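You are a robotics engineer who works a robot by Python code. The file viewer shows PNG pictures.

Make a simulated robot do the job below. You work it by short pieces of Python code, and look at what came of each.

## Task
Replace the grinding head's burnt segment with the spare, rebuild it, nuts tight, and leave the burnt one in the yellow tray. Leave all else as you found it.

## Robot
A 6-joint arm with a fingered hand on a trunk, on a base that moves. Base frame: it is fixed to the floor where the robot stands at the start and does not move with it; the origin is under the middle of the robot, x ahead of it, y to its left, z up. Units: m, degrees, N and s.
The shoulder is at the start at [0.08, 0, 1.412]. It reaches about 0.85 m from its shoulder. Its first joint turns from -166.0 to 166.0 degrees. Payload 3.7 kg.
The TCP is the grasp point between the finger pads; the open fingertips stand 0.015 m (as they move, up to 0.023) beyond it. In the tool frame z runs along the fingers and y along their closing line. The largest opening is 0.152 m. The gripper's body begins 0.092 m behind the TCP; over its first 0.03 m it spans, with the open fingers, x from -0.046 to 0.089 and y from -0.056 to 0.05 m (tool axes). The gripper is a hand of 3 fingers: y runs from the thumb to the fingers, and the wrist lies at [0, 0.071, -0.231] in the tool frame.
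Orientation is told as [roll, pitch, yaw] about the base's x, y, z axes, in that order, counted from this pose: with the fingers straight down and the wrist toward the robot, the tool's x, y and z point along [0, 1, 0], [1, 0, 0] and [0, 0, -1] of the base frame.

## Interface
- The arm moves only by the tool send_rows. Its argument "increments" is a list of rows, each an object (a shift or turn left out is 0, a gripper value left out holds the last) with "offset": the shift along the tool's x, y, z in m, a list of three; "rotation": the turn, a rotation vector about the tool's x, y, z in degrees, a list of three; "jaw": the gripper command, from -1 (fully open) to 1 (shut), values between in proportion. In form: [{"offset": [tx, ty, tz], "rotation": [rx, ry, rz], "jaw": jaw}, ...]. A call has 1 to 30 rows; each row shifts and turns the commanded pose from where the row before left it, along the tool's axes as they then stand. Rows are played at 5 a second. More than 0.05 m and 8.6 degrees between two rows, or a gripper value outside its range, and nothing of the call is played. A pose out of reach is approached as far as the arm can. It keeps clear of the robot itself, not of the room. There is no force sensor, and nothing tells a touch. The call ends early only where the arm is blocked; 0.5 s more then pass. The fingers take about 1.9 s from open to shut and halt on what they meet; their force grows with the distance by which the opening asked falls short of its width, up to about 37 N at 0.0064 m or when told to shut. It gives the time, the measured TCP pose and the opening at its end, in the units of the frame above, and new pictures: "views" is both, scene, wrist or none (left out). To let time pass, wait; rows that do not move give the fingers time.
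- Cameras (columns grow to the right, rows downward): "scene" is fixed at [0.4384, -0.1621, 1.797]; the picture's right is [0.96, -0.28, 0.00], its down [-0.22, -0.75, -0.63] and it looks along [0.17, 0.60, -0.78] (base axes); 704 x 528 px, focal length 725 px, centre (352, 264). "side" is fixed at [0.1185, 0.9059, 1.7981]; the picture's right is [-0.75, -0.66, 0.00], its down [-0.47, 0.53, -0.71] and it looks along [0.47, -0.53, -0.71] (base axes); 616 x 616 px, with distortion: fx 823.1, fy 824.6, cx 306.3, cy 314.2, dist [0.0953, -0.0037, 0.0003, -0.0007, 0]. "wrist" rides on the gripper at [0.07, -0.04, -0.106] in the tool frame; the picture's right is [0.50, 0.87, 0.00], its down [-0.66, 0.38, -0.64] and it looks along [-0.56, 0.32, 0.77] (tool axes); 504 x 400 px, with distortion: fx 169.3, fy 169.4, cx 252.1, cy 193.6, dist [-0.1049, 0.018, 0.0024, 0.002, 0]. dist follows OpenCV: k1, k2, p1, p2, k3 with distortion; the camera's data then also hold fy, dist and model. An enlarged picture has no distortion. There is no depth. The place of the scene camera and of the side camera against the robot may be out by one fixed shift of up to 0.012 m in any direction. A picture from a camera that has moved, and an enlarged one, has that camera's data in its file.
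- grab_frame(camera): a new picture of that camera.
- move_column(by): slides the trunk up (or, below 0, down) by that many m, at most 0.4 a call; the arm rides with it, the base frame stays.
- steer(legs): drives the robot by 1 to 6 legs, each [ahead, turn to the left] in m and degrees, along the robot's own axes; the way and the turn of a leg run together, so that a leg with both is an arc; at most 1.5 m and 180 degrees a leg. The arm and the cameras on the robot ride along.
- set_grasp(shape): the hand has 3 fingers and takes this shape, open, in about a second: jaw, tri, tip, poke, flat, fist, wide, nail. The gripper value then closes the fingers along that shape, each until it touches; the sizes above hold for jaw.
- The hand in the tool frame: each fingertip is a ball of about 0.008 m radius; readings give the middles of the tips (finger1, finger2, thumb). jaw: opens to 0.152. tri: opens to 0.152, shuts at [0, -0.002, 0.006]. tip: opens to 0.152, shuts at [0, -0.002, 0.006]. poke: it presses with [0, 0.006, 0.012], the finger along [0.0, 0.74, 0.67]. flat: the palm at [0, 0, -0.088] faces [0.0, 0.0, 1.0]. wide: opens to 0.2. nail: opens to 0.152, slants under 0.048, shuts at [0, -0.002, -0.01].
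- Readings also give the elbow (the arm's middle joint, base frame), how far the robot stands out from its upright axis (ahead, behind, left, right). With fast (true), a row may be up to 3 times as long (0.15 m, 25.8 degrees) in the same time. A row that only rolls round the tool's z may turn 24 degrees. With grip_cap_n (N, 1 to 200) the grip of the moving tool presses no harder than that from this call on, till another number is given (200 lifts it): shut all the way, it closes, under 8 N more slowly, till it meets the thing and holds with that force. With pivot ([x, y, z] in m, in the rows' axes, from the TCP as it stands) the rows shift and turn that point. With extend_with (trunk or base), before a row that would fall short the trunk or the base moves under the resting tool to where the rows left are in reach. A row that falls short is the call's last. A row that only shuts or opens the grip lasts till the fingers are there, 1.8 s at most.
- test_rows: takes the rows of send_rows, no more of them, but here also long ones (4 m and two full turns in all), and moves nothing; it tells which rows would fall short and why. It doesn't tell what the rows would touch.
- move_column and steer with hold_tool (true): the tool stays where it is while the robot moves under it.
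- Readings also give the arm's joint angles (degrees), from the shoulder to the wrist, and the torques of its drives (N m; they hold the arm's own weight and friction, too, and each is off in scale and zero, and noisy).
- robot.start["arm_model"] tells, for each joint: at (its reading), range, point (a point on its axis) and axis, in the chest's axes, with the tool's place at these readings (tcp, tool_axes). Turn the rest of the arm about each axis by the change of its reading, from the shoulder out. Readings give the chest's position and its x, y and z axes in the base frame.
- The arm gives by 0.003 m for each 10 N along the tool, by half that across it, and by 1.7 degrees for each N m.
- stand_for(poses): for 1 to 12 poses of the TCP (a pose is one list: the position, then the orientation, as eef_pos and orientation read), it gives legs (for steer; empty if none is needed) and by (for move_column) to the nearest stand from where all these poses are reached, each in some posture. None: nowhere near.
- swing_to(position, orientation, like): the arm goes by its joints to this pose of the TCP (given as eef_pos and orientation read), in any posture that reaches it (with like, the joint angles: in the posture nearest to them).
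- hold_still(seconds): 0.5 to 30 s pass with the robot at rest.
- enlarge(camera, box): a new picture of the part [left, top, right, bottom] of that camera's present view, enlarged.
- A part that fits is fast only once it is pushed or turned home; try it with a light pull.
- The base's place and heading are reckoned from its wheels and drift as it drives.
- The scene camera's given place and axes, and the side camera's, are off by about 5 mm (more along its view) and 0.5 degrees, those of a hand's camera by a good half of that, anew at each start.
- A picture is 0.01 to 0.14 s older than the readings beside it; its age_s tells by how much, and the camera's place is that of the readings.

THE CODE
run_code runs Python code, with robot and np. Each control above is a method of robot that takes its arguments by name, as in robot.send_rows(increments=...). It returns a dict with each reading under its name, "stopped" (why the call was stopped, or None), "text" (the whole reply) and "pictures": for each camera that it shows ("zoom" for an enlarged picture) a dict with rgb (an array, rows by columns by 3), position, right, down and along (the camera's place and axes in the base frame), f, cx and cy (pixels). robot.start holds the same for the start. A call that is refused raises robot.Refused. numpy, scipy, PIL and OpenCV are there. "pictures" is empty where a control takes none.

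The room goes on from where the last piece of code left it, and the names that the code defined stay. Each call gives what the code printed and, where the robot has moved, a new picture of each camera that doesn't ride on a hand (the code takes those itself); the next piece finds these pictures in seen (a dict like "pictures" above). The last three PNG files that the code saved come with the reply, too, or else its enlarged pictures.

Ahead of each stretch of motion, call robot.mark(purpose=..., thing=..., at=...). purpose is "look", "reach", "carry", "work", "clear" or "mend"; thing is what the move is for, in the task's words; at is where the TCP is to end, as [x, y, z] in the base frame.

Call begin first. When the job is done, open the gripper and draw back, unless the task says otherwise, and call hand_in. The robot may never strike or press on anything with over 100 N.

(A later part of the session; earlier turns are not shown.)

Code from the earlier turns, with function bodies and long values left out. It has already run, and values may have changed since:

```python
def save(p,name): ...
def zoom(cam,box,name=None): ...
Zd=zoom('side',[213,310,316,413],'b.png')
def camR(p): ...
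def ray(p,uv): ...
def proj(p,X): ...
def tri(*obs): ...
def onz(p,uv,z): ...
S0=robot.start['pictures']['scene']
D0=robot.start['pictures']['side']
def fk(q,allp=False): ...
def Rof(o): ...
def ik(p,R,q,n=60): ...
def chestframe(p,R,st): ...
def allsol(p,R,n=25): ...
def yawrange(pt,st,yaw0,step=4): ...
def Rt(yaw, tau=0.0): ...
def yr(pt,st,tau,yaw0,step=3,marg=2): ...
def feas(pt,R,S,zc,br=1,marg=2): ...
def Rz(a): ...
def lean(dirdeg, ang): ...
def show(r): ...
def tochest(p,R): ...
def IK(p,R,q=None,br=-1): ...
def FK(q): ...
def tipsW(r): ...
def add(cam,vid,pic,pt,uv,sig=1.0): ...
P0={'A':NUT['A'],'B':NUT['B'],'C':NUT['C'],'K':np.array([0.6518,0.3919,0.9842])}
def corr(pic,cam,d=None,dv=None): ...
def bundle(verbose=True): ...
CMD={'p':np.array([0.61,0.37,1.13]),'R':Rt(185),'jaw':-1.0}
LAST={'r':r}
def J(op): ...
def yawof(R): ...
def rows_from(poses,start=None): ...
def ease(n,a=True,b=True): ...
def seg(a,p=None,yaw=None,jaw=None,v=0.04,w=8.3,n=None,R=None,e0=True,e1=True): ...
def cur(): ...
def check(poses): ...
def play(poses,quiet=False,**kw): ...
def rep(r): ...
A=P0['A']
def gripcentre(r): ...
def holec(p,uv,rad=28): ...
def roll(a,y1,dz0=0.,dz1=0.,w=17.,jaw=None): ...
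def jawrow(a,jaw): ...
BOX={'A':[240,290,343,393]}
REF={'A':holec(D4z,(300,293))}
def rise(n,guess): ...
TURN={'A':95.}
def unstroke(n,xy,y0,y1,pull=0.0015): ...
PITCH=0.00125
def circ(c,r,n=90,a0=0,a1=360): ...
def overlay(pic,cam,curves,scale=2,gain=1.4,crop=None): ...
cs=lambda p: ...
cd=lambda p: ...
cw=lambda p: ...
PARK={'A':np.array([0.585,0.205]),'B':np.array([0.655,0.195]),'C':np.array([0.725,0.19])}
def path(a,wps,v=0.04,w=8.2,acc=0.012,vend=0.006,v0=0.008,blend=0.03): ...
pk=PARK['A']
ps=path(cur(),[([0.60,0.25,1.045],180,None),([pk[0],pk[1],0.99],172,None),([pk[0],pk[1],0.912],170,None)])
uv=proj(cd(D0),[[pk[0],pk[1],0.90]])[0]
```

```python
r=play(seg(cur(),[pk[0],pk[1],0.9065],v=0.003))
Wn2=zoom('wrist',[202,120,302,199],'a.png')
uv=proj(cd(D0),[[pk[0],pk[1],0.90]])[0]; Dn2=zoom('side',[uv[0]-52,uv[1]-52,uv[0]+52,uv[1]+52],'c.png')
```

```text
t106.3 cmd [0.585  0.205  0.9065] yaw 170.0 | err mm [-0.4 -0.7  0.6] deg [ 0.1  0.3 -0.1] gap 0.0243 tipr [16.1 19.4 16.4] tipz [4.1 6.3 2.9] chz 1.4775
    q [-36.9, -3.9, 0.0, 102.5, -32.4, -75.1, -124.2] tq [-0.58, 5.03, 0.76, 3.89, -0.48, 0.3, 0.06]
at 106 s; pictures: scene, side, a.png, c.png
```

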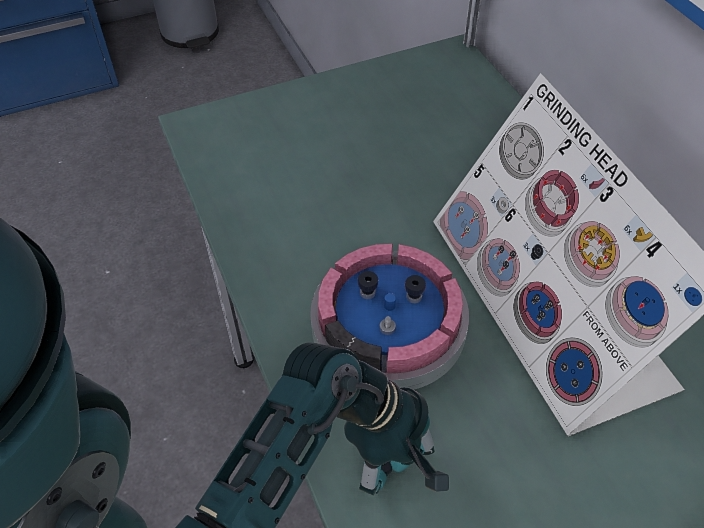

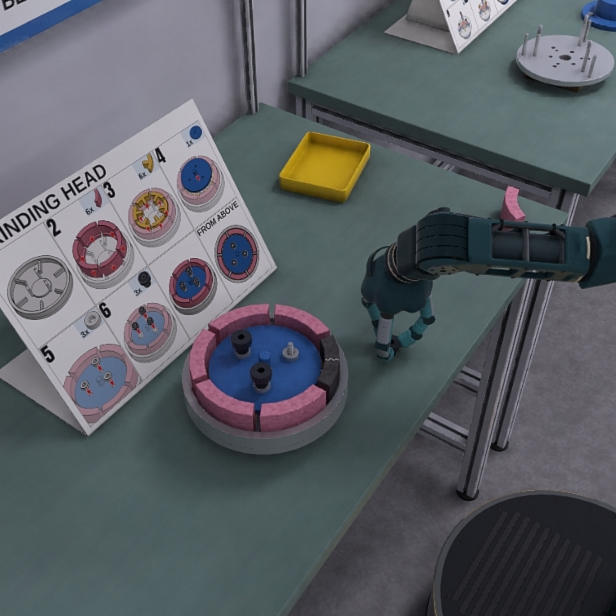

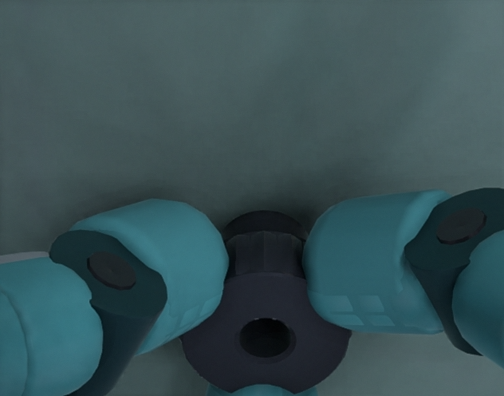

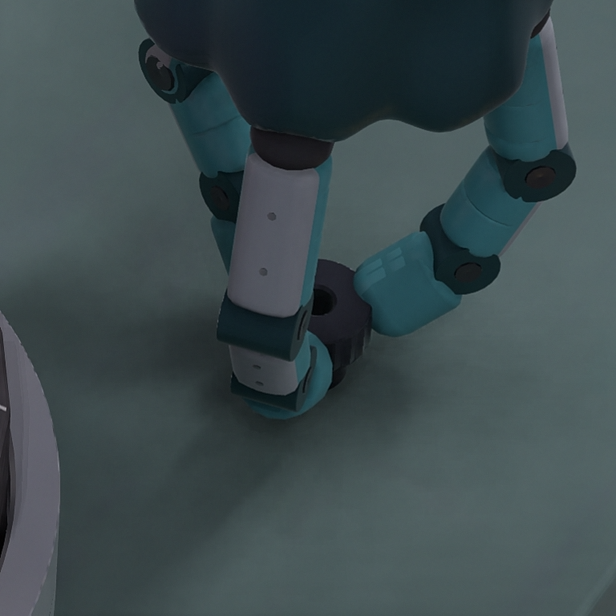

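```python
def margins(pt,ys):
    out=[]
    for y in ys:
        q,ok=IK(pt,Rt(y)); out.append((y,np.round(q[[3,5,6]]).astype(int).tolist() if ok else None))
    return out
for n in 'BC':
    for z in (1.0,1.005,1.02):
        print(n,z,margins([P0[n][0],P0[n][1],z],(100,105,110,115,120,125,130,212,216,220,224)))
```

```text
B 1.0 [(100, None), (105, None), (110, [21, -103, -52]), (115, [30, -105, -58]), (120, [35, -105, -64]), (125, [40, -104, -69]), (130, [44, -103, -75]), (212, [80, -70, -156]), (216, [80, -69, -161]), (220, [81, -68, -165]), (224, [81, -68, -170])]
B 1.005 [(100, None), (105, None), (110, [26, -106, -53]), (115, [32, -106, -59]), (120, [37, -106, -65]), (125, [41, -105, -70]), (130, [45, -104, -75]), (212, [81, -71, -156]), (216, [81, -70, -161]), (220, [82, -69, -165]), (224, [82, -69, -170])]
B 1.02 [(100, [20, -109, -44]), (105, [28, -111, -51]), (110, [34, -111, -57]), (115, [38, -110, -62]), (120, [42, -109, -68]), (125, [46, -108, -73]), (130, [49, -106, -78]), (212, [83, -74, -157]), (216, [84, -73, -162]), (220, [84, -72, -166]), (224, [84, -72, -171])]
C 1.0 [(100, None), (105, None), (110, None), (115, None), (120, None), (125, [27, -94, -71]), (130, [34, -94, -77]), (212, [74, -66, -163]), (216, [74, -65, -168]), (220, None), (224, None)]
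C 1.005 [(100, None), (105, None), (110, None), (115, None), (120, [19, -94, -65]), (125, [30, -96, -72]), (130, [36, -96, -78]), (212, [75, -67, -164]), (216, [75, -66, -168]), (220, None), (224, None)]
C 1.02 [(100, None), (105, None), (110, None), (115, [21, -99, -62]), (120, [31, -100, -69]), (125, [36, -100, -75]), (130, [41, -99, -80]), (212, [77, -70, -164]), (216, [78, -69, -169]), (220, None), (224, None)]
at 106 s; pictures: none, as the robot has not moved
```

```python
BOX['B']=[213,310,316,413]; BOX['C']=[213,310,316,413]
zD=zoom('side',BOX['B'],'a.png'); zS=zoom('scene',[330,255,450,345],'b.png')
REF['B']=holec(zD,(285,361)); REF['C']=holec(zD,(167,160)); print(REF, holec(Zd,(285,361)),holec(Zd,(167,160)))
for z in (0.989,0.991,0.993): print(z,proj(cd(zD),[[A[0],A[1],z]]),proj(cs(zS),[[A[0],A[1],z]]))
```

```text
{'A': array([299.9939, 295.1849]), 'B': array([286.0415, 361.3147]), 'C': array([167.1741, 160.9591])} [286.148  361.2509] [167.3872 160.9296]
0.989 [[461.637  204.0121]] [[340.2799 372.7089]]
0.991 [[461.4823 197.8886]] [[340.5912 367.7113]]
0.993 [[461.3272 191.7492]] [[340.9035 362.6977]]
at 106 s; pictures: a.png, b.png
```

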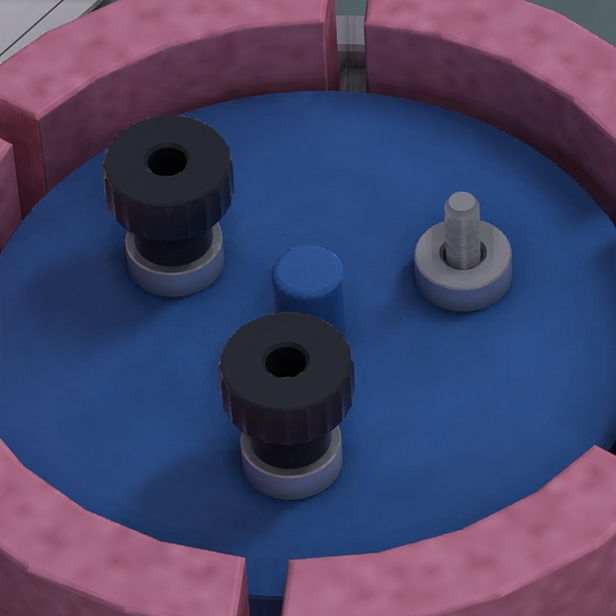

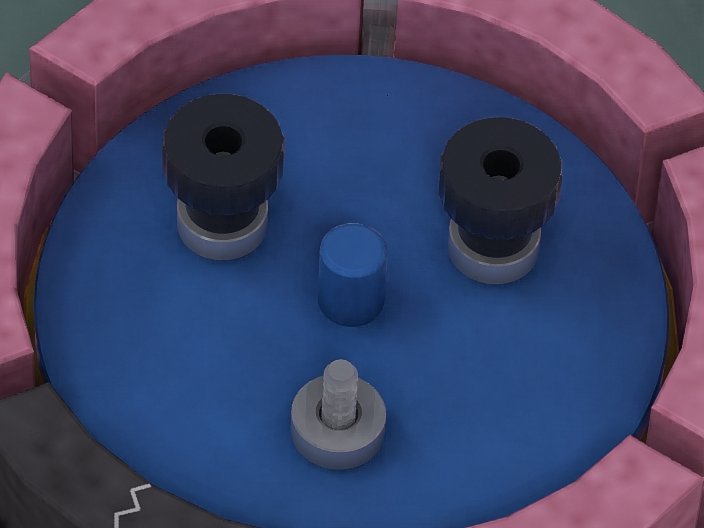

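```python
ZSTUD=0.9898
robot.mark(purpose='clear',thing='first nut',at=[pk[0],pk[1],0.95])
ps=[(CMD['p']-[0,0,0.0007],CMD['R'],CMD['jaw'])]; ps+=jawrow(ps[-1],J(0.038))
r=play(ps); WpA=zoom('wrist',[202,120,302,199],'a.png')
BXY=[0.6293,0.4295]
robot.mark(purpose='reach',thing='second nut',at=[BXY[0],BXY[1],1.0013])
ps=path(cur(),[([pk[0],pk[1],1.00],165,None),([0.60,0.28,1.05],152,None),([BXY[0],BXY[1],1.05],125,None),([BXY[0],BXY[1],1.02],117,None)],blend=0.04); print(len(ps),check(ps))
r=play(ps); Wz=zoom('wrist',[177,100,327,219],'b.png'); print(proj(cw(Wz),np.array([P0['B'],P0['C'],P0['K'],[A[0],A[1],ZSTUD]])))
```

```text
t107.7 cmd [0.585  0.205  0.9058] yaw 170.0 | err mm [-0.2 -2.8  0.2] deg [-0.   0.3 -0.1] gap 0.0387 tipr [26.4 27.9 27.2] tipz [6.5 7.1 5.6] chz 1.4775
    q [-36.8, -3.9, 0.0, 102.2, -32.4, -74.9, -124.1] tq [0.34, 5.12, -0.13, 4.58, -0.45, 0.33, 0.07]
13 (-99.0, 8, array([ -51.,   34.,    0.,   77.,  -44., -115.,  -94.]))
t110.8 cmd [0.6293 0.4295 1.02  ] yaw 117.0 | err mm [ 0.1 -1.4  1.2] deg [-0.2 -0.1  0.3] gap 0.0386 tipr [26.4 27.9 27.2] tipz [6.5 7.1 5.6] chz 1.4775
    q [-52.1, 49.5, 0.0, 41.4, -35.9, -110.6, -65.2] tq [-0.31, 17.54, 0.9, 3.53, -0.43, -0.3, 0.09]
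[[260.4365 242.096 ]
 [ 39.9329 275.7355]
 [134.69   177.206 ]
 [ 79.3727  36.2629]]
at 111 s; pictures: scene, side, a.png, b.png
```

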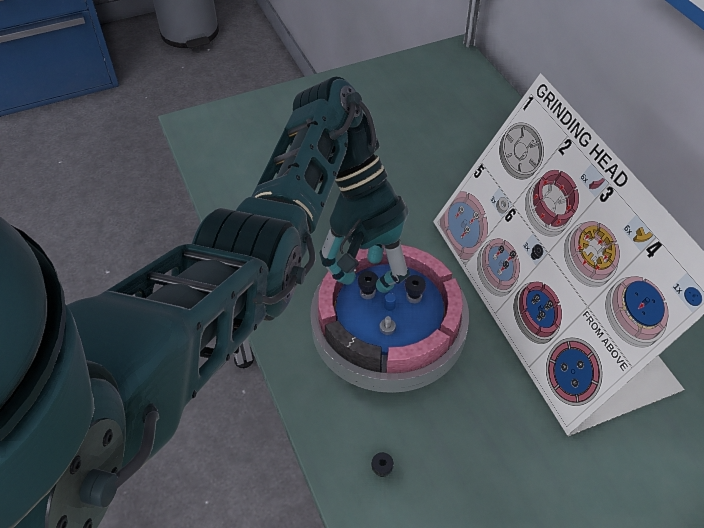

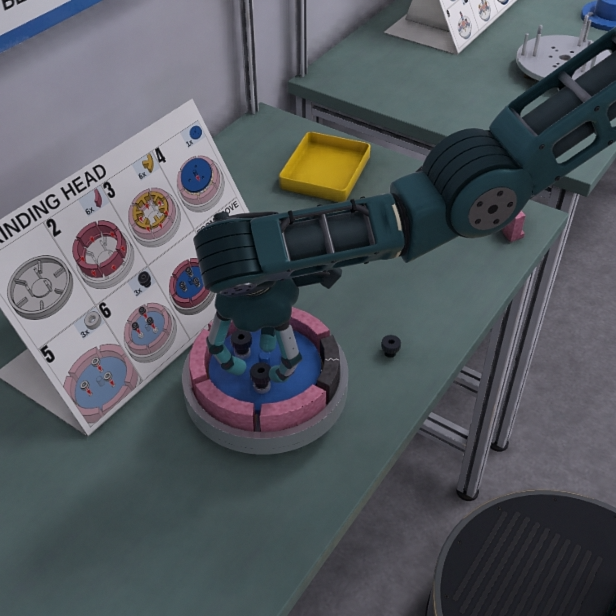

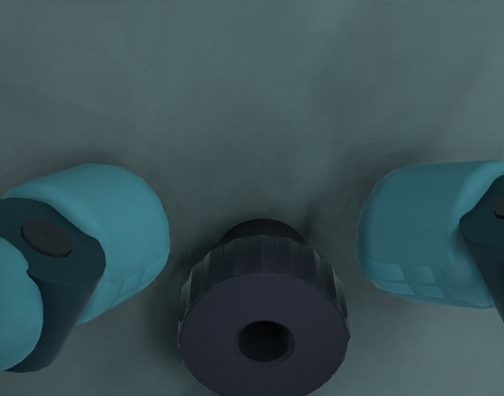

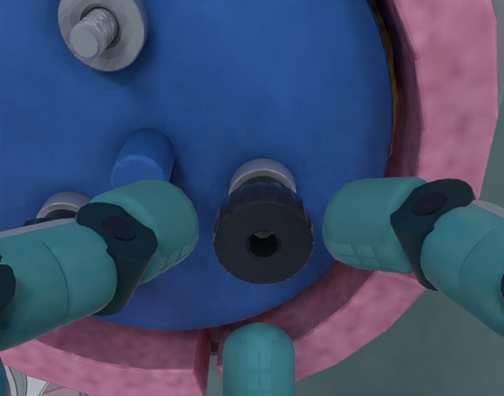

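```python
_play=play
def play(poses,force=False,**kw):
    c=check(poses)
    if c[0]<0 and not force: raise RuntimeError(f'infeasible {c}')
    return _play(poses,**kw)
def zgrip(n): return max(1.0013,0.9993+TURN[n]/360*PITCH)
def unstroke(n,xy,y0,y1,pull=0.0,first=False,look=True):
    zg=zgrip(n)
    if first: ps=seg(cur(),[xy[0],xy[1],zg],y0,J(0.036),v=0.009)
    else:
        ps=jawrow(cur(),J(0.036)); ps+=roll(ps[-1],y0)
        ps[-1]=(np.array([xy[0],xy[1],zg]),ps[-1][1],ps[-1][2])
    ps+=jawrow(ps[-1],J(0.018))
    d=(y1-y0)/360*PITCH
    ps+=roll(ps[-1],y1,dz0=d/2,dz1=d/2+pull,w=12 if first else 17)
    r=play(ps,quiet=True); TURN[n]+=y1-y0
    h=rise(n,TURN[n]/360*PITCH*1000); e=(np.array(r['eef_pos'])-CMD['p'])*1000
    print(f"t{r['time_s']} turn {TURN[n]} expect {TURN[n]/360*PITCH*1000:.2f} rise {h[0]} du {h[1]} err {np.round(e,1)} grip {gripcentre(r)[0]} {gripcentre(r)[1:]} gap {r['finger_gap']}"); return h
TURN['B']=0.
robot.mark(purpose='work',thing='second nut: unscrew',at=[BXY[0],BXY[1],1.0013])
h=unstroke('B',BXY,116,222,first=True); save(h[2],'a.png')
h=unstroke('B',BXY,116,222); save(h[2],'b.png'); zoom('wrist',[202,120,302,199],'c.png')
```

```text
t115.1 turn 106.0 expect 0.37 rise 0.33 du 0.3 err [ 0.5 -1.6 -0.8] grip [0.628  0.4282 0.9959] (np.float64(18.3), array([-1.4,  1.2])) gap 0.0257
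t120.8 turn 212.0 expect 0.74 rise 0.62 du 0.4 err [ 0.1  1.4 -1.1] grip [0.6282 0.4293 0.9955] (np.float64(17.7), array([0.4, 1.9])) gap 0.0249
at 121 s; pictures: scene, side, a.png, b.png, c.png
```

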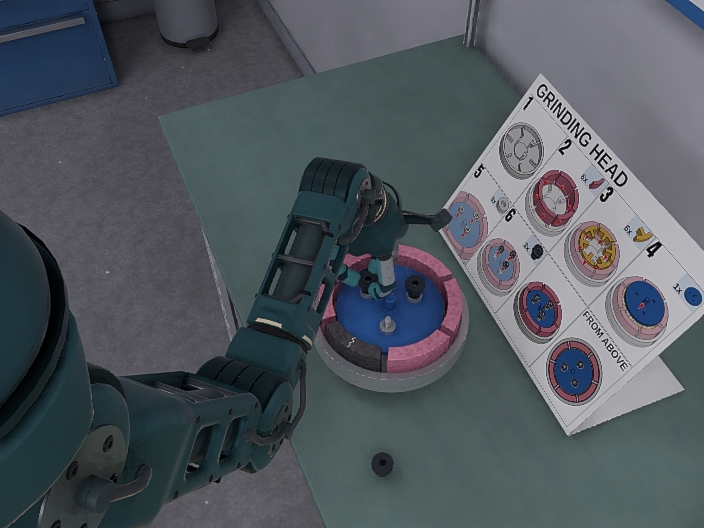

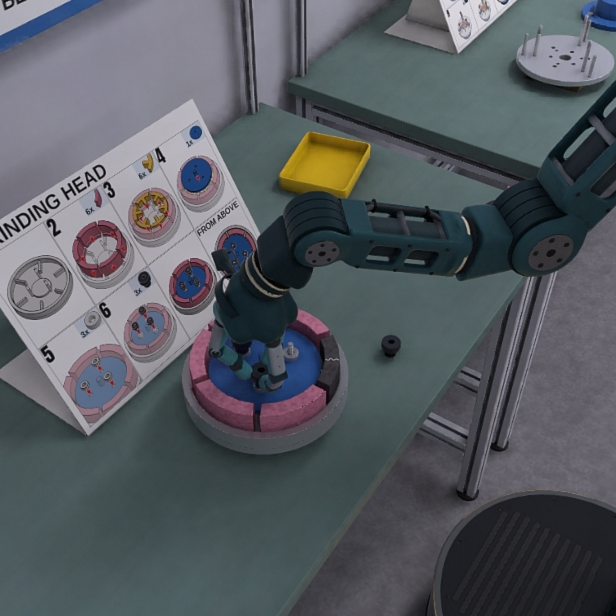

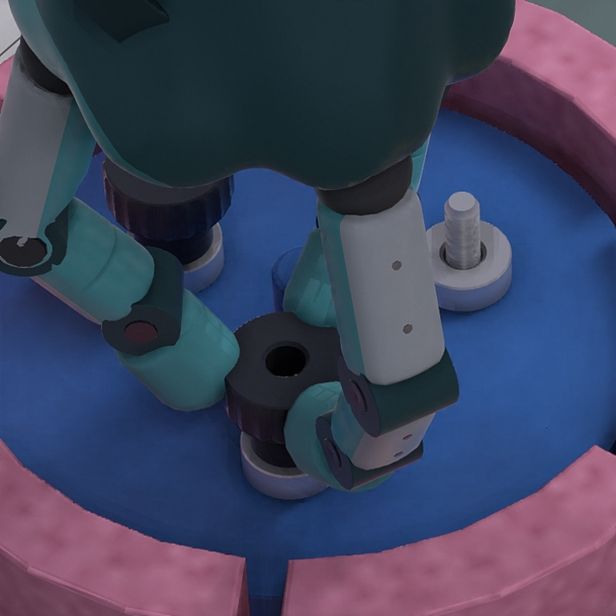

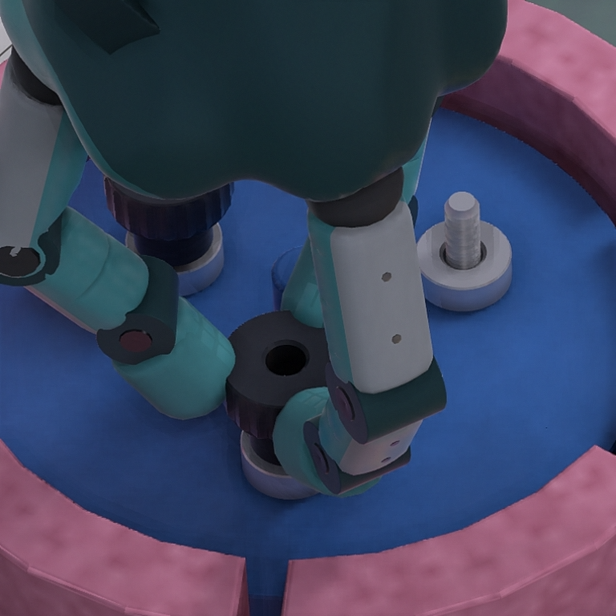

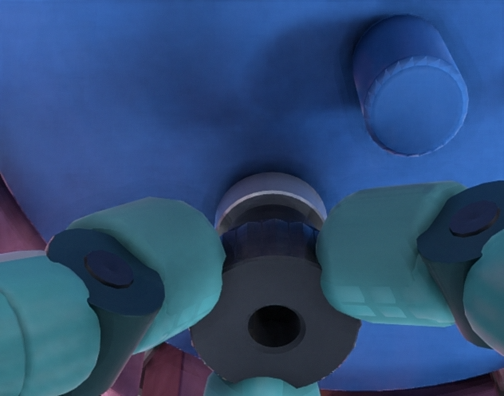

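```python
BXY=[0.6288,0.4293]
def unscrew(n,xy,y0,y1,maxk=16):
    for k in range(maxk):
        late=TURN[n]+(y1-y0)>1380
        h=unstroke(n,xy,y0,y1,pull=0.0018 if late else 0.0)
        dev=h[0]-TURN[n]/360*PITCH*1000
        if dev>0.45 or dev<-0.6 or abs(h[1])>2: print('free or odd'); break
    return h
h=unscrew('B',BXY,117,222,14); save(h[2],'a.png'); zoom('wrist',[202,120,302,199],'b.png')
```

```text
t126.6 turn 317.0 expect 1.10 rise 1.05 du 0.2 err [ 1.6 -0.2 -1.9] grip [0.6287 0.4291 0.9952] (np.float64(18.1), array([-1.2,  1.3])) gap 0.0252
t132.4 turn 422.0 expect 1.47 rise 1.37 du 0.2 err [ 3.3 -0.7 -1.7] grip [0.6289 0.4287 0.9954] (np.float64(18.2), array([-2.2,  2.3])) gap 0.0261
t138.3 turn 527.0 expect 1.83 rise 1.73 du 0.1 err [ 2.4  1.4 -2.2] grip [0.6292 0.4294 0.9949] (np.float64(18.2), array([-0.4,  2.3])) gap 0.0263
t143.9 turn 632.0 expect 2.19 rise 2.1 du -0.0 err [2.5 0.5 0. ] grip [0.6291 0.4302 0.9973] (np.float64(17.3), array([-1.8,  1.4])) gap 0.0247
t150.1 turn 737.0 expect 2.56 rise 2.42 du -0.0 err [2.6 0.1 0. ] grip [0.6286 0.4294 0.9974] (np.float64(18.0), array([-1.9,  2. ])) gap 0.0255
t155.8 turn 842.0 expect 2.92 rise 2.78 du 0.0 err [ 2.2  1.4 -2.1] grip [0.6287 0.4296 0.9956] (np.float64(18.3), array([-0.7,  2.4])) gap 0.0255
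t161.7 turn 947.0 expect 3.29 rise 3.19 du -0.0 err [ 3.3 -0.8  0. ] grip [0.6296 0.4289 0.9981] (np.float64(17.5), array([-2. ,  1.6])) gap 0.0246
t167.6 turn 1052.0 expect 3.65 rise 3.53 du -0.2 err [ 3.4  0.2 -1.2] grip [0.6291 0.4301 0.9978] (np.float64(17.9), array([-2.5,  1.9])) gap 0.0258
t173.4 turn 1157.0 expect 4.02 rise 3.91 du -0.2 err [ 2.2  0.3 -0.7] grip [0.6295 0.43   0.9985] (np.float64(18.1), array([-1.3,  0.8])) gap 0.026
t179.3 turn 1262.0 expect 4.38 rise 4.24 du -0.5 err [ 3.7 -0.2 -2.3] grip [0.6305 0.43   0.9969] (np.float64(18.2), array([-2. ,  0.9])) gap 0.0251
t185.2 turn 1367.0 expect 4.75 rise 4.61 du -0.4 err [ 3.3 -0.2 -0.8] grip [0.6292 0.428  0.9989] (np.float64(18.0), array([-1.1,  3. ])) gap 0.0258
t190.9 turn 1472.0 expect 5.11 rise 8.24 du 7.6 err [0.5 1.4 0.5] grip [0.6281 0.4284 1.0026] (np.float64(17.6), array([0.9, 2.4])) gap 0.0256
free or odd
at 191 s; pictures: scene, side, a.png, b.png
```

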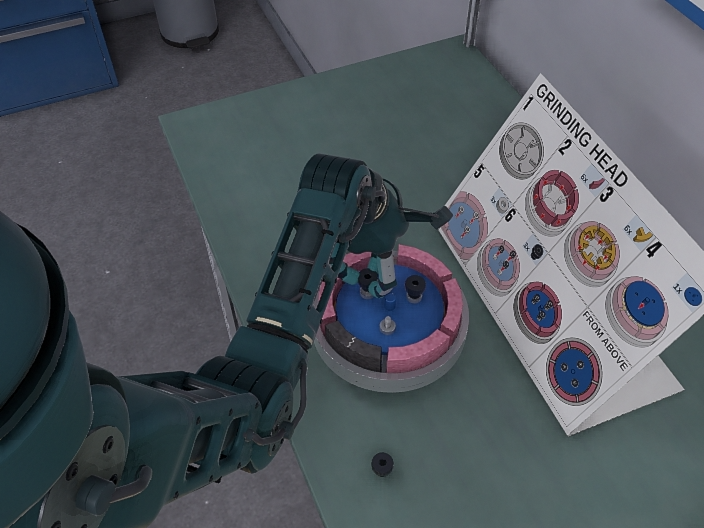

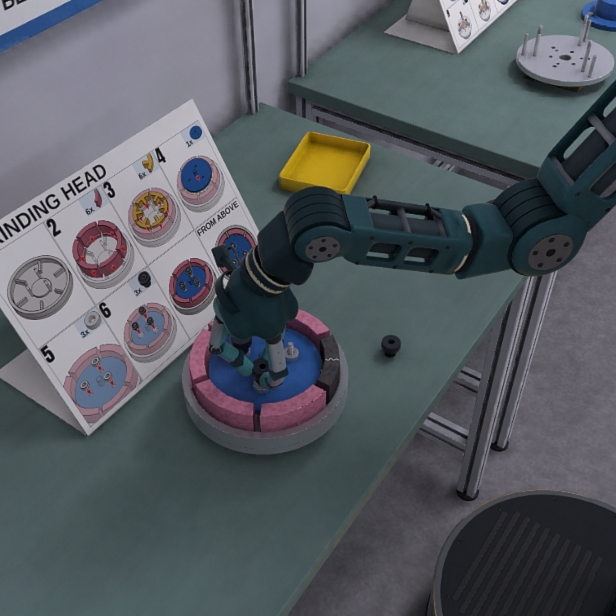

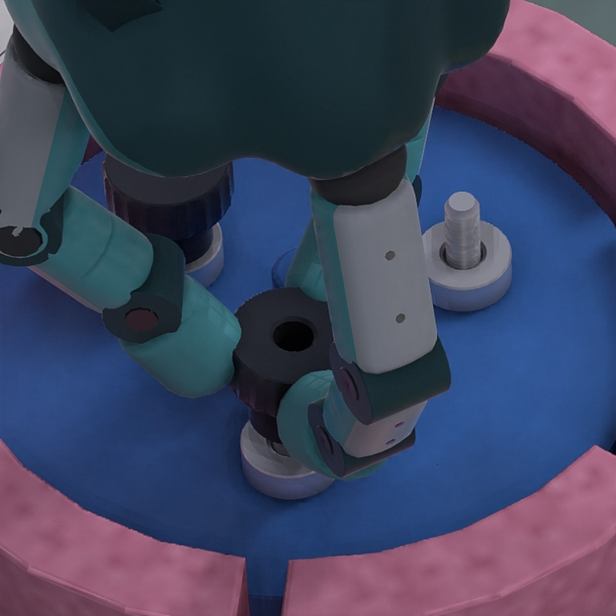

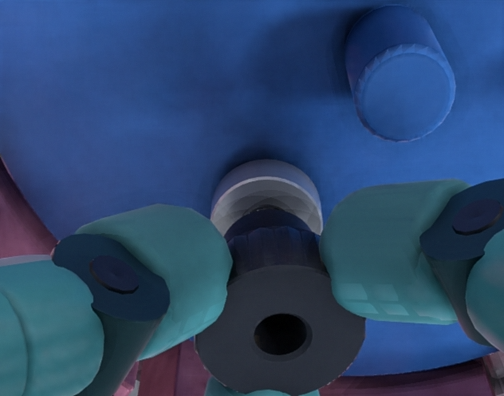

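```python
Wz=zoom('wrist',[202,120,302,199]); r=LAST['r']
X,e=tri((cw(Wz),(281,333)),(cd(h[2]),(293.6,334.5))); print(X,e,'rel cmd',X-CMD['p'],'rel meas',X-np.array(r['eef_pos']))
# parked nut A from both fixed cameras
def zc(cam,X,half=None,name=None):
    base=S0 if cam=='scene' else D0; uv=proj(corr(base,cam),[X])[0]
    hx,hy=((59,44) if cam=='scene' else (52,52)) if half is None else (half,half*(0.75 if cam=='scene' else 1))
    W,H=(704,528) if cam=='scene' else (616,616)
    u=np.clip(uv[0],hx,W-hx); v=np.clip(uv[1],hy,H-hy)
    return zoom(cam,[int(u-hx),int(v-hy),int(u+hx),int(v+hy)],name)
s1=zc('scene',[0.585,0.205,0.907],name='a.png'); d1=zc('side',[0.585,0.205,0.907],name='b.png')
print(proj(cs(s1),[[0.585,0.205,0.907]]),proj(cd(d1),[[0.585,0.205,0.907]]))
```

```text
[0.6272 0.4283 1.0068] [ 0.0001  0.0001 -0.    ] rel cmd [-0.0016 -0.001   0.0006] rel meas [-0.0021 -0.0024  0.0001]
[[357.8396 264.6594]] [[310.412  311.2088]]
at 191 s; pictures: a.png, b.png
```

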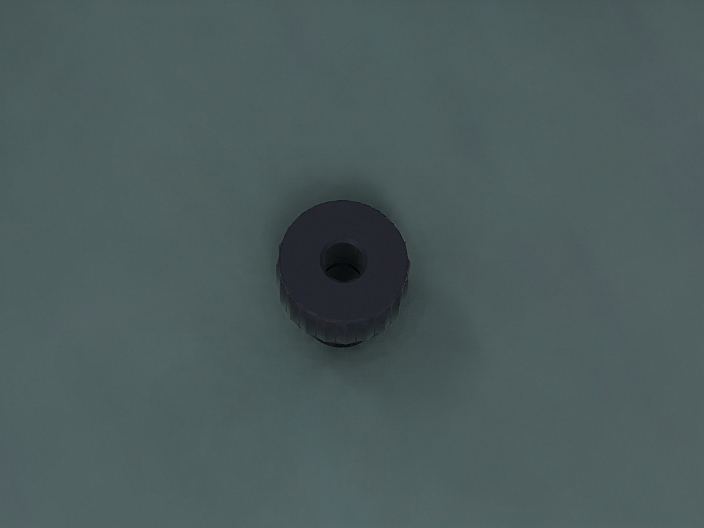

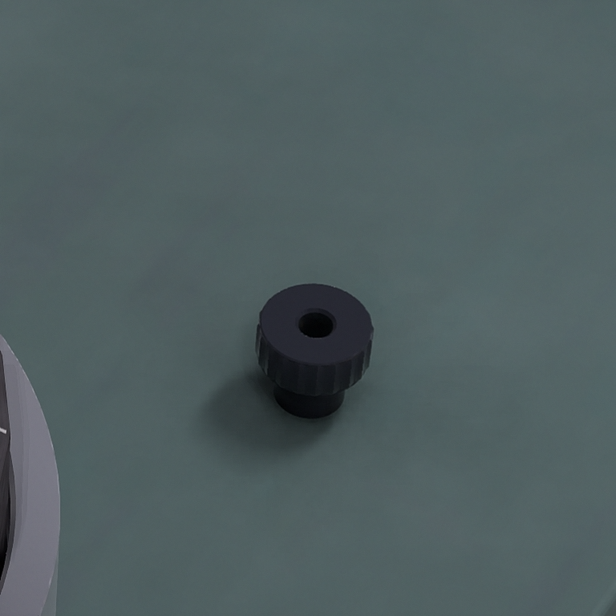

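```python
print(tri((cs(s1),(343.5,261)),(cd(d1),(316,323))))
print(tri((cs(s1),(343.5,261)),(cd(d1),(316,323)),(cw(WpA),(266,342))))
print(tri((cd(d1),(316,323)),(cw(WpA),(266,342))))
```

```text
(array([0.5821, 0.2068, 0.9064]), array([-0.0003, -0.0001, -0.0001]))
(array([0.5816, 0.2067, 0.9068]), array([-0.0008, -0.    , -0.0001]))
(array([0.5811, 0.2068, 0.9067]), array([-0.0005, -0.0003, -0.0001]))
at 191 s; pictures: none, as the robot has not moved
```

```python
TZ=0.8816; PARKED={'A':np.array([0.5817,0.2067,0.9066])}
def park_nut(n,dz,yaw_end):
    pk=PARK[n]; p0=CMD['p'].copy(); y0=yawof(CMD['R'])
    robot.mark(purpose='carry',thing='nut to the table',at=[pk[0],pk[1],0.906])
    ps=seg(cur(),p0+[0,0,0.016],v=0.006,e1=False)
    ps+=path(ps[-1],[(p0+[0,0,0.045],y0-6,None),([pk[0],pk[1]+0.035,1.05],yaw_end+10,None),([pk[0],pk[1],0.98],yaw_end+2,None),([pk[0],pk[1],0.9066-dz+0.003],yaw_end,None)],v0=0.012,blend=[0.015,0.04,0.03],vend=0.005)
    ps.append((np.array([pk[0],pk[1],0.9066-dz-0.0008]),ps[-1][1],ps[-1][2]))
    ps.append(ps[-1])
    print(len(ps),check(ps)); return play(ps)
r=park_nut('B',0.0006,172)
zoom('wrist',[202,120,302,199],'a.png')
robot.mark(purpose='clear',thing='second nut',at=[0.655,0.195,0.95])
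r=play(jawrow(cur(),J(0.038))); WpB=zoom('wrist',[202,125,302,204],'b.png')
```

```text
19 (3.4, 3, array([ -47.,   27.,    0.,   86.,   -8.,  -73., -169.]))
t195.2 cmd [0.655  0.195  0.9052] yaw 172.0 | err mm [-1.1 -2.5  2. ] deg [-0.2  0.1  0.1] gap 0.0256 tipr [19.5 17.9 15.2] tipz [4.2 5.1 3.1] chz 1.4763
    q [-26.5, 3.9, 0.0, 93.3, -27.3, -67.8, -135.0] tq [0.2, 7.87, 0.39, 4.52, -0.43, 0.42, -0.01]
t196.4 cmd [0.655  0.195  0.9052] yaw 172.0 | err mm [-1.3 -2.5  1.8] deg [-0.2  0.1  0.1] gap 0.0385 tipr [27.  27.  26.1] tipz [5.8 5.5 6. ] chz 1.4763
    q [-26.5, 4.0, 0.0, 93.3, -27.3, -67.7, -135.0] tq [0.08, 7.39, 0.79, 4.01, -0.39, 0.54, 0.05]
at 196 s; pictures: scene, side, a.png, b.png
```

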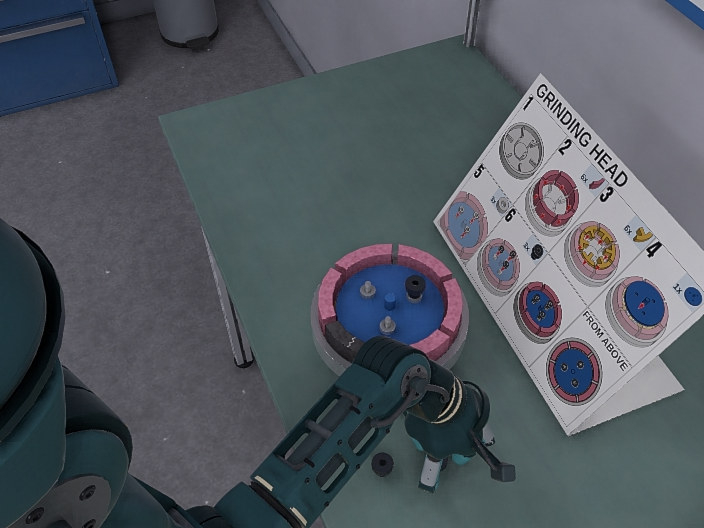

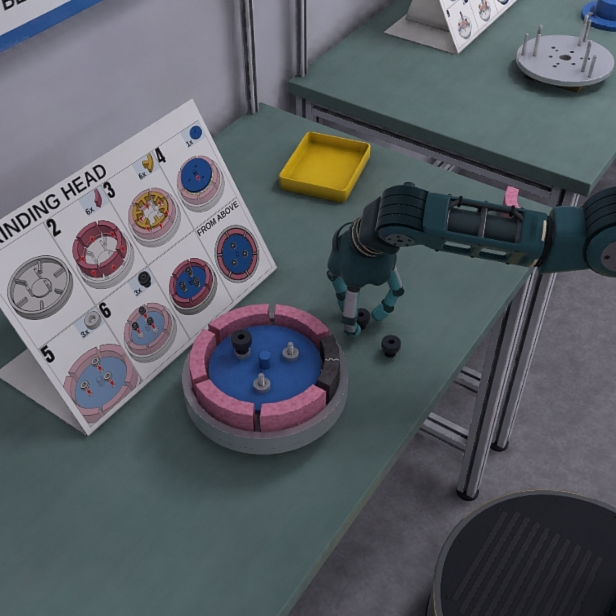

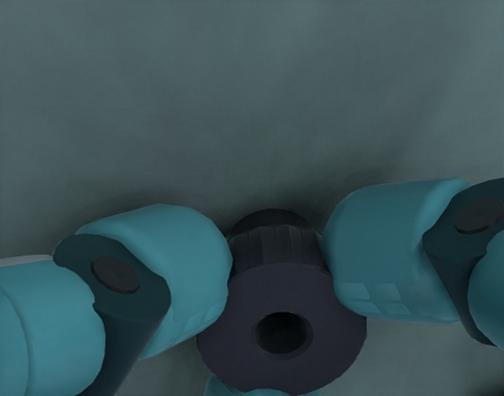

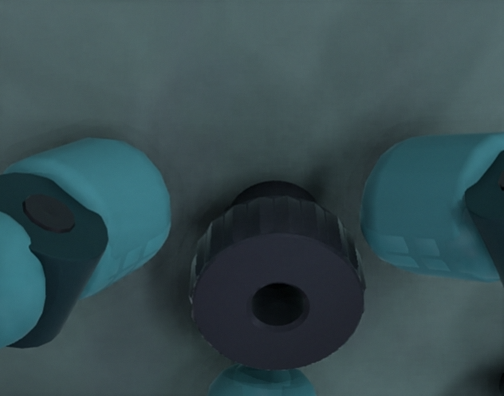

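```python
CXY=[0.6893,0.4043]; pk=PARK['B']
robot.mark(purpose='reach',thing='third nut',at=[CXY[0],CXY[1],1.0013])
ps=path(cur(),[([pk[0],pk[1],1.0],168,None),([0.665,0.27,1.045],158,None),([CXY[0],CXY[1],1.045],135,None),([CXY[0],CXY[1],1.02],128,None)],blend=0.04); print(len(ps),check(ps))
r=play(ps); Wz=zoom('wrist',[177,100,327,219],'b.png'); print(proj(cw(Wz),np.array([P0['C'],P0['K'],[A[0],A[1],ZSTUD],[P0['B'][0],P0['B'][1],ZSTUD]])))
```

```text
12 (11.5, 7, array([ -43.,   33.,    0.,   79.,  -41., -104., -109.]))
t199.2 cmd [0.6893 0.4043 1.02  ] yaw 128.0 | err mm [-1.8 -1.1  0.3] deg [ 0.2 -0.1 -0. ] gap 0.0382 tipr [27.  27.6 26.6] tipz [5.8 6.2 6.3] chz 1.4763
    q [-45.9, 49.1, 0.0, 42.5, -39.2, -100.5, -79.2] tq [-0.41, 17.5, 0.43, 3.55, -0.44, -0.18, -0.07]
[[259.985  240.8888]
 [379.1673 157.0839]
 [408.4409   6.3373]
 [481.2125 225.9269]]
at 199 s; pictures: scene, side, b.png
```

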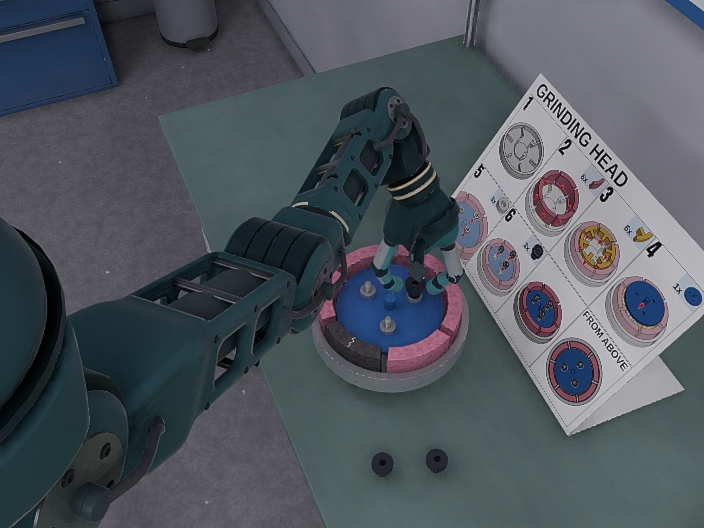

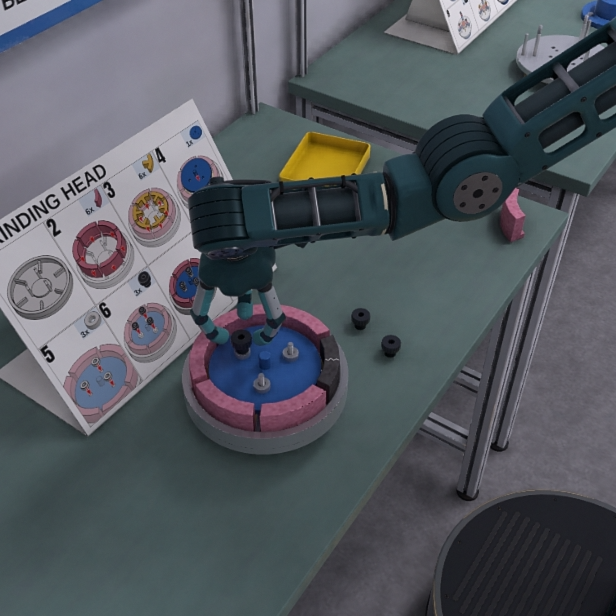

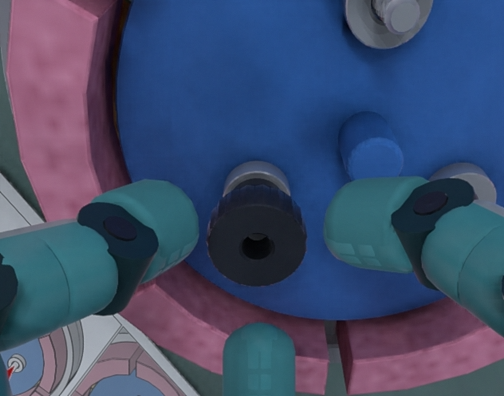

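```python
CMD['p']=CMD['p']+np.array([-0.0005,-0.0013,0.0004])
def unstroke(n,xy,y0,y1,pull=0.0,first=False,bias=(0.0007,0.0007)):
    zg=zgrip(n); g=np.array([xy[0]+bias[0],xy[1]+bias[1],zg])
    if first: ps=seg(cur(),g,y0,J(0.036),v=0.009)
    else:
        ps=jawrow(cur(),J(0.036)); ps+=roll(ps[-1],y0)
        ps[-1]=(g,ps[-1][1],ps[-1][2])
    ps+=jawrow(ps[-1],J(0.018))
    d=(y1-y0)/360*PITCH
    st=roll(ps[-1],y1,dz0=d/2,dz1=d/2+pull,w=12 if first else 17)
    ps+=[(p-[bias[0],bias[1],0],R,j) for p,R,j in st]
    r=play(ps,quiet=True); TURN[n]+=y1-y0
    h=rise(n,TURN[n]/360*PITCH*1000); e=(np.array(r['eef_pos'])-CMD['p'])*1000
    print(f"t{r['time_s']} turn {TURN[n]} expect {TURN[n]/360*PITCH*1000:.2f} rise {h[0]} du {h[1]} err {np.round(e,1)} grip {gripcentre(r)[0]} {gripcentre(r)[1:]} gap {r['finger_gap']} chz {r['chest position'][2]}"); return h
TURN['C']=0.
robot.mark(purpose='work',thing='third nut: unscrew',at=[CXY[0],CXY[1],1.0013])
h=unstroke('C',CXY,127,217,first=True); save(h[2],'a.png')
h=unstroke('C',CXY,126,217); save(h[2],'b.png'); zoom('wrist',[202,120,302,199],'c.png')
```

```text
t203.5 turn 90.0 expect 0.31 rise 0.38 du 0.2 err [ 2.5  0.6 -0.6] grip [0.692  0.4048 0.9957] (np.float64(18.1), array([ 0.2, -0.1])) gap 0.0255 chz 1.4757
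t208.9 turn 181.0 expect 0.63 rise 0.66 du 0.0 err [ 2.2 -0.5  0.1] grip [0.6908 0.4038 0.997 ] (np.float64(17.9), array([-0.5,  0.6])) gap 0.024 chz 1.4757
at 209 s; pictures: scene, side, a.png, b.png, c.png
```

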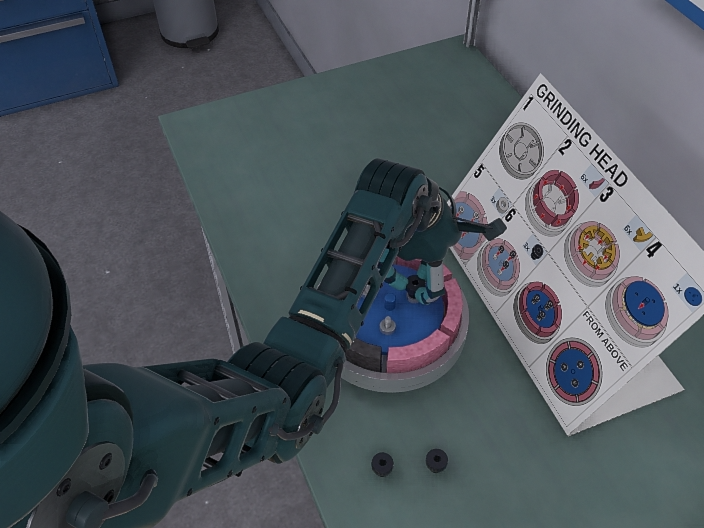

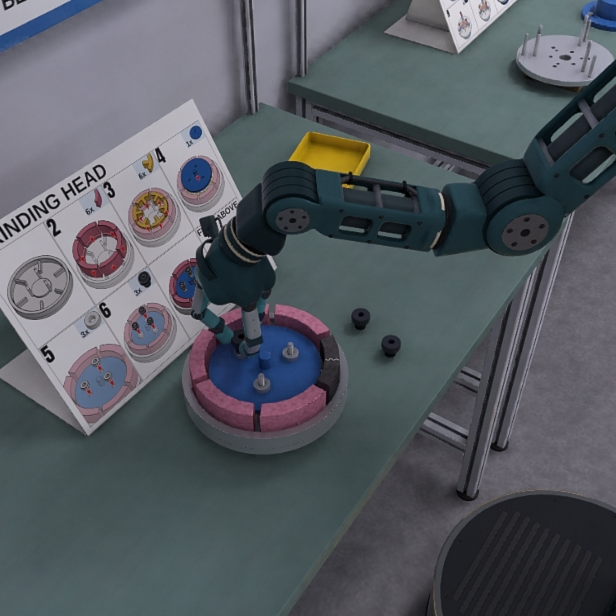

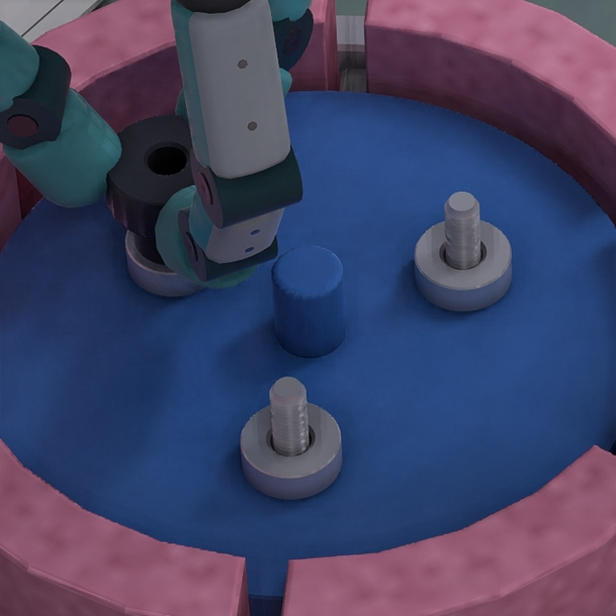

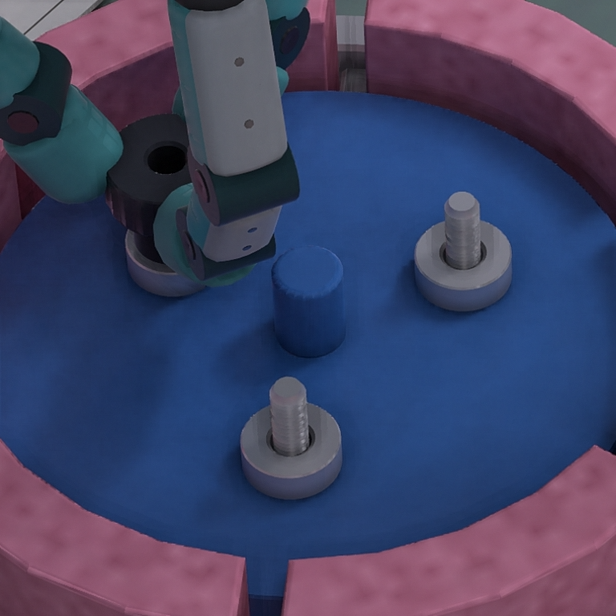

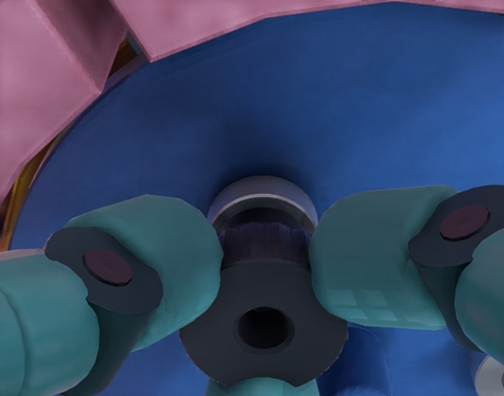

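```python
CXY=[0.6898,0.4043]
h=unscrew('C',CXY,125,217,16); save(h[2],'a.png'); Wz=zoom('wrist',[202,120,302,199],'b.png')
```

```text
t214.5 turn 273.0 expect 0.95 rise 1.01 du 0.2 err [ 1.3 -0.5  0.1] grip [0.6907 0.4039 0.9974] (np.float64(18.2), array([-0.3,  0.3])) gap 0.0265 chz 1.4757
t220.0 turn 365.0 expect 1.27 rise 1.32 du -0.2 err [ 2.4 -0.1  0.1] grip [0.6905 0.404  0.9971] (np.float64(18.2), array([-0.9,  1.5])) gap 0.0253 chz 1.4757
t225.2 turn 457.0 expect 1.59 rise 1.65 du -1.3 err [2.3 0.4 0.6] grip [0.6918 0.4044 0.9975] (np.float64(18.0), array([0.1, 0.5])) gap 0.0244 chz 1.4757
t230.7 turn 549.0 expect 1.91 rise 1.96 du -0.2 err [ 2.1 -0.1  0.2] grip [0.6912 0.4044 0.9969] (np.float64(17.4), array([-0.7,  0.5])) gap 0.0249 chz 1.4757
t236.0 turn 641.0 expect 2.23 rise 2.24 du -0.4 err [0.4 1.1 0.2] grip [0.6894 0.4056 0.9969] (np.float64(17.4), array([-0.7,  0.5])) gap 0.0256 chz 1.4757
t241.4 turn 733.0 expect 2.55 rise 2.57 du -0.6 err [ 1.3  1.5 -0. ] grip [0.6904 0.4051 0.9969] (np.float64(17.9), array([0.1, 1. ])) gap 0.0253 chz 1.4766
t246.9 turn 825.0 expect 2.86 rise 2.86 du -1.3 err [1.8 0.5 0.2] grip [0.6897 0.404  0.9973] (np.float64(18.1), array([-0.6,  2. ])) gap 0.0229 chz 1.4766
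t252.4 turn 917.0 expect 3.18 rise 3.18 du -0.8 err [ 1.5  0.1 -0.5] grip [0.6904 0.4051 0.9974] (np.float64(17.7), array([-1.1,  0.3])) gap 0.0252 chz 1.4761
t258.1 turn 1009.0 expect 3.50 rise 3.5 du -1.1 err [ 1.7  0.2 -0. ] grip [0.6906 0.4052 0.9984] (np.float64(17.7), array([-1.1,  0.3])) gap 0.0256 chz 1.4761
t263.5 turn 1101.0 expect 3.82 rise 3.81 du -0.9 err [2.7 0.1 0.2] grip [0.6913 0.4053 0.9983] (np.float64(18.6), array([-1.5,  0.5])) gap 0.0236 chz 1.4761
t269.1 turn 1193.0 expect 4.14 rise 4.12 du -2.2 err [3.1 1.2 0.1] grip [0.6903 0.4044 0.9988] (np.float64(18.3), array([-0.7,  2.8])) gap 0.0247 chz 1.477
free or odd
at 269 s; pictures: scene, side, a.png, b.png
```

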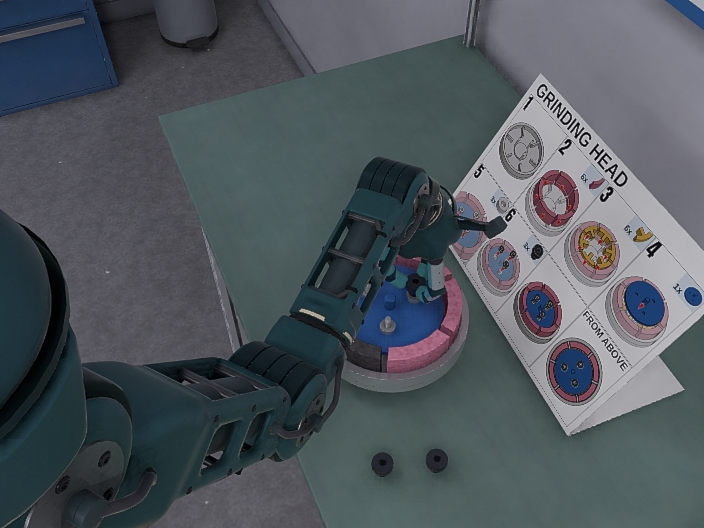

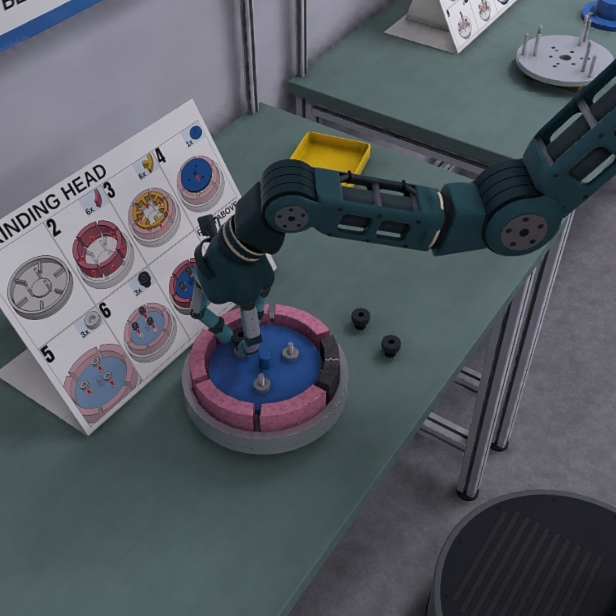

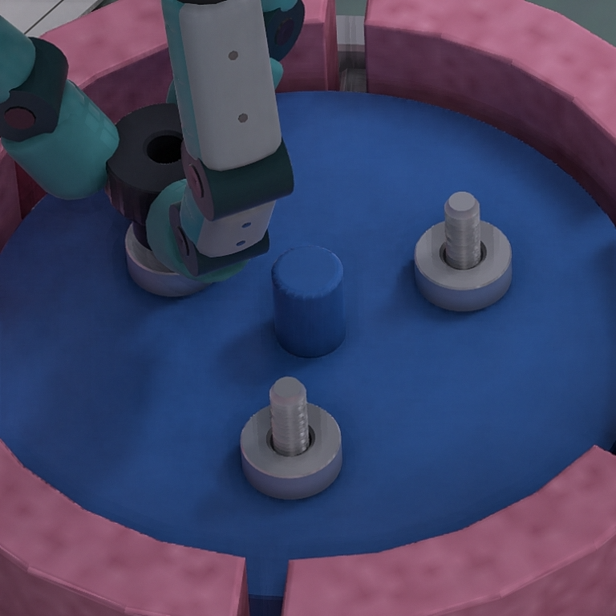

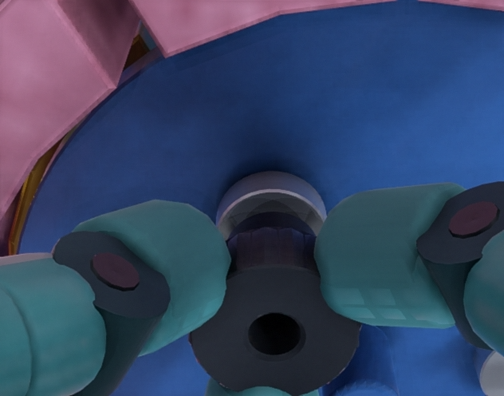

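```python
h=unstroke('C',CXY,125,217); h=unstroke('C',CXY,125,217); h=unstroke('C',CXY,125,217,pull=0.0018)
save(h[2],'a.png'); Wz=zoom('wrist',[202,120,302,199],'b.png'); Sz=zoom('scene',[345,250,465,340],'c.png')
```

```text
t274.6 turn 1285.0 expect 4.46 rise 4.43 du -1.2 err [ 1.1  0.4 -0.6] grip [0.6902 0.4049 0.9987] (np.float64(17.6), array([-0.6,  0.5])) gap 0.0249 chz 1.4761
t280.1 turn 1377.0 expect 4.78 rise 4.74 du -1.6 err [1.6 0.5 0.2] grip [0.6905 0.4039 0.9994] (np.float64(17.8), array([0.1, 1.2])) gap 0.0246 chz 1.4758
t285.6 turn 1469.0 expect 5.10 rise 5.03 du -2.5 err [ 1.9  0.9 -1.7] grip [0.6907 0.4045 1.0002] (np.float64(17.9), array([-0. ,  1.3])) gap 0.0262 chz 1.4758
at 286 s; pictures: scene, side, a.png, b.png, c.png
```

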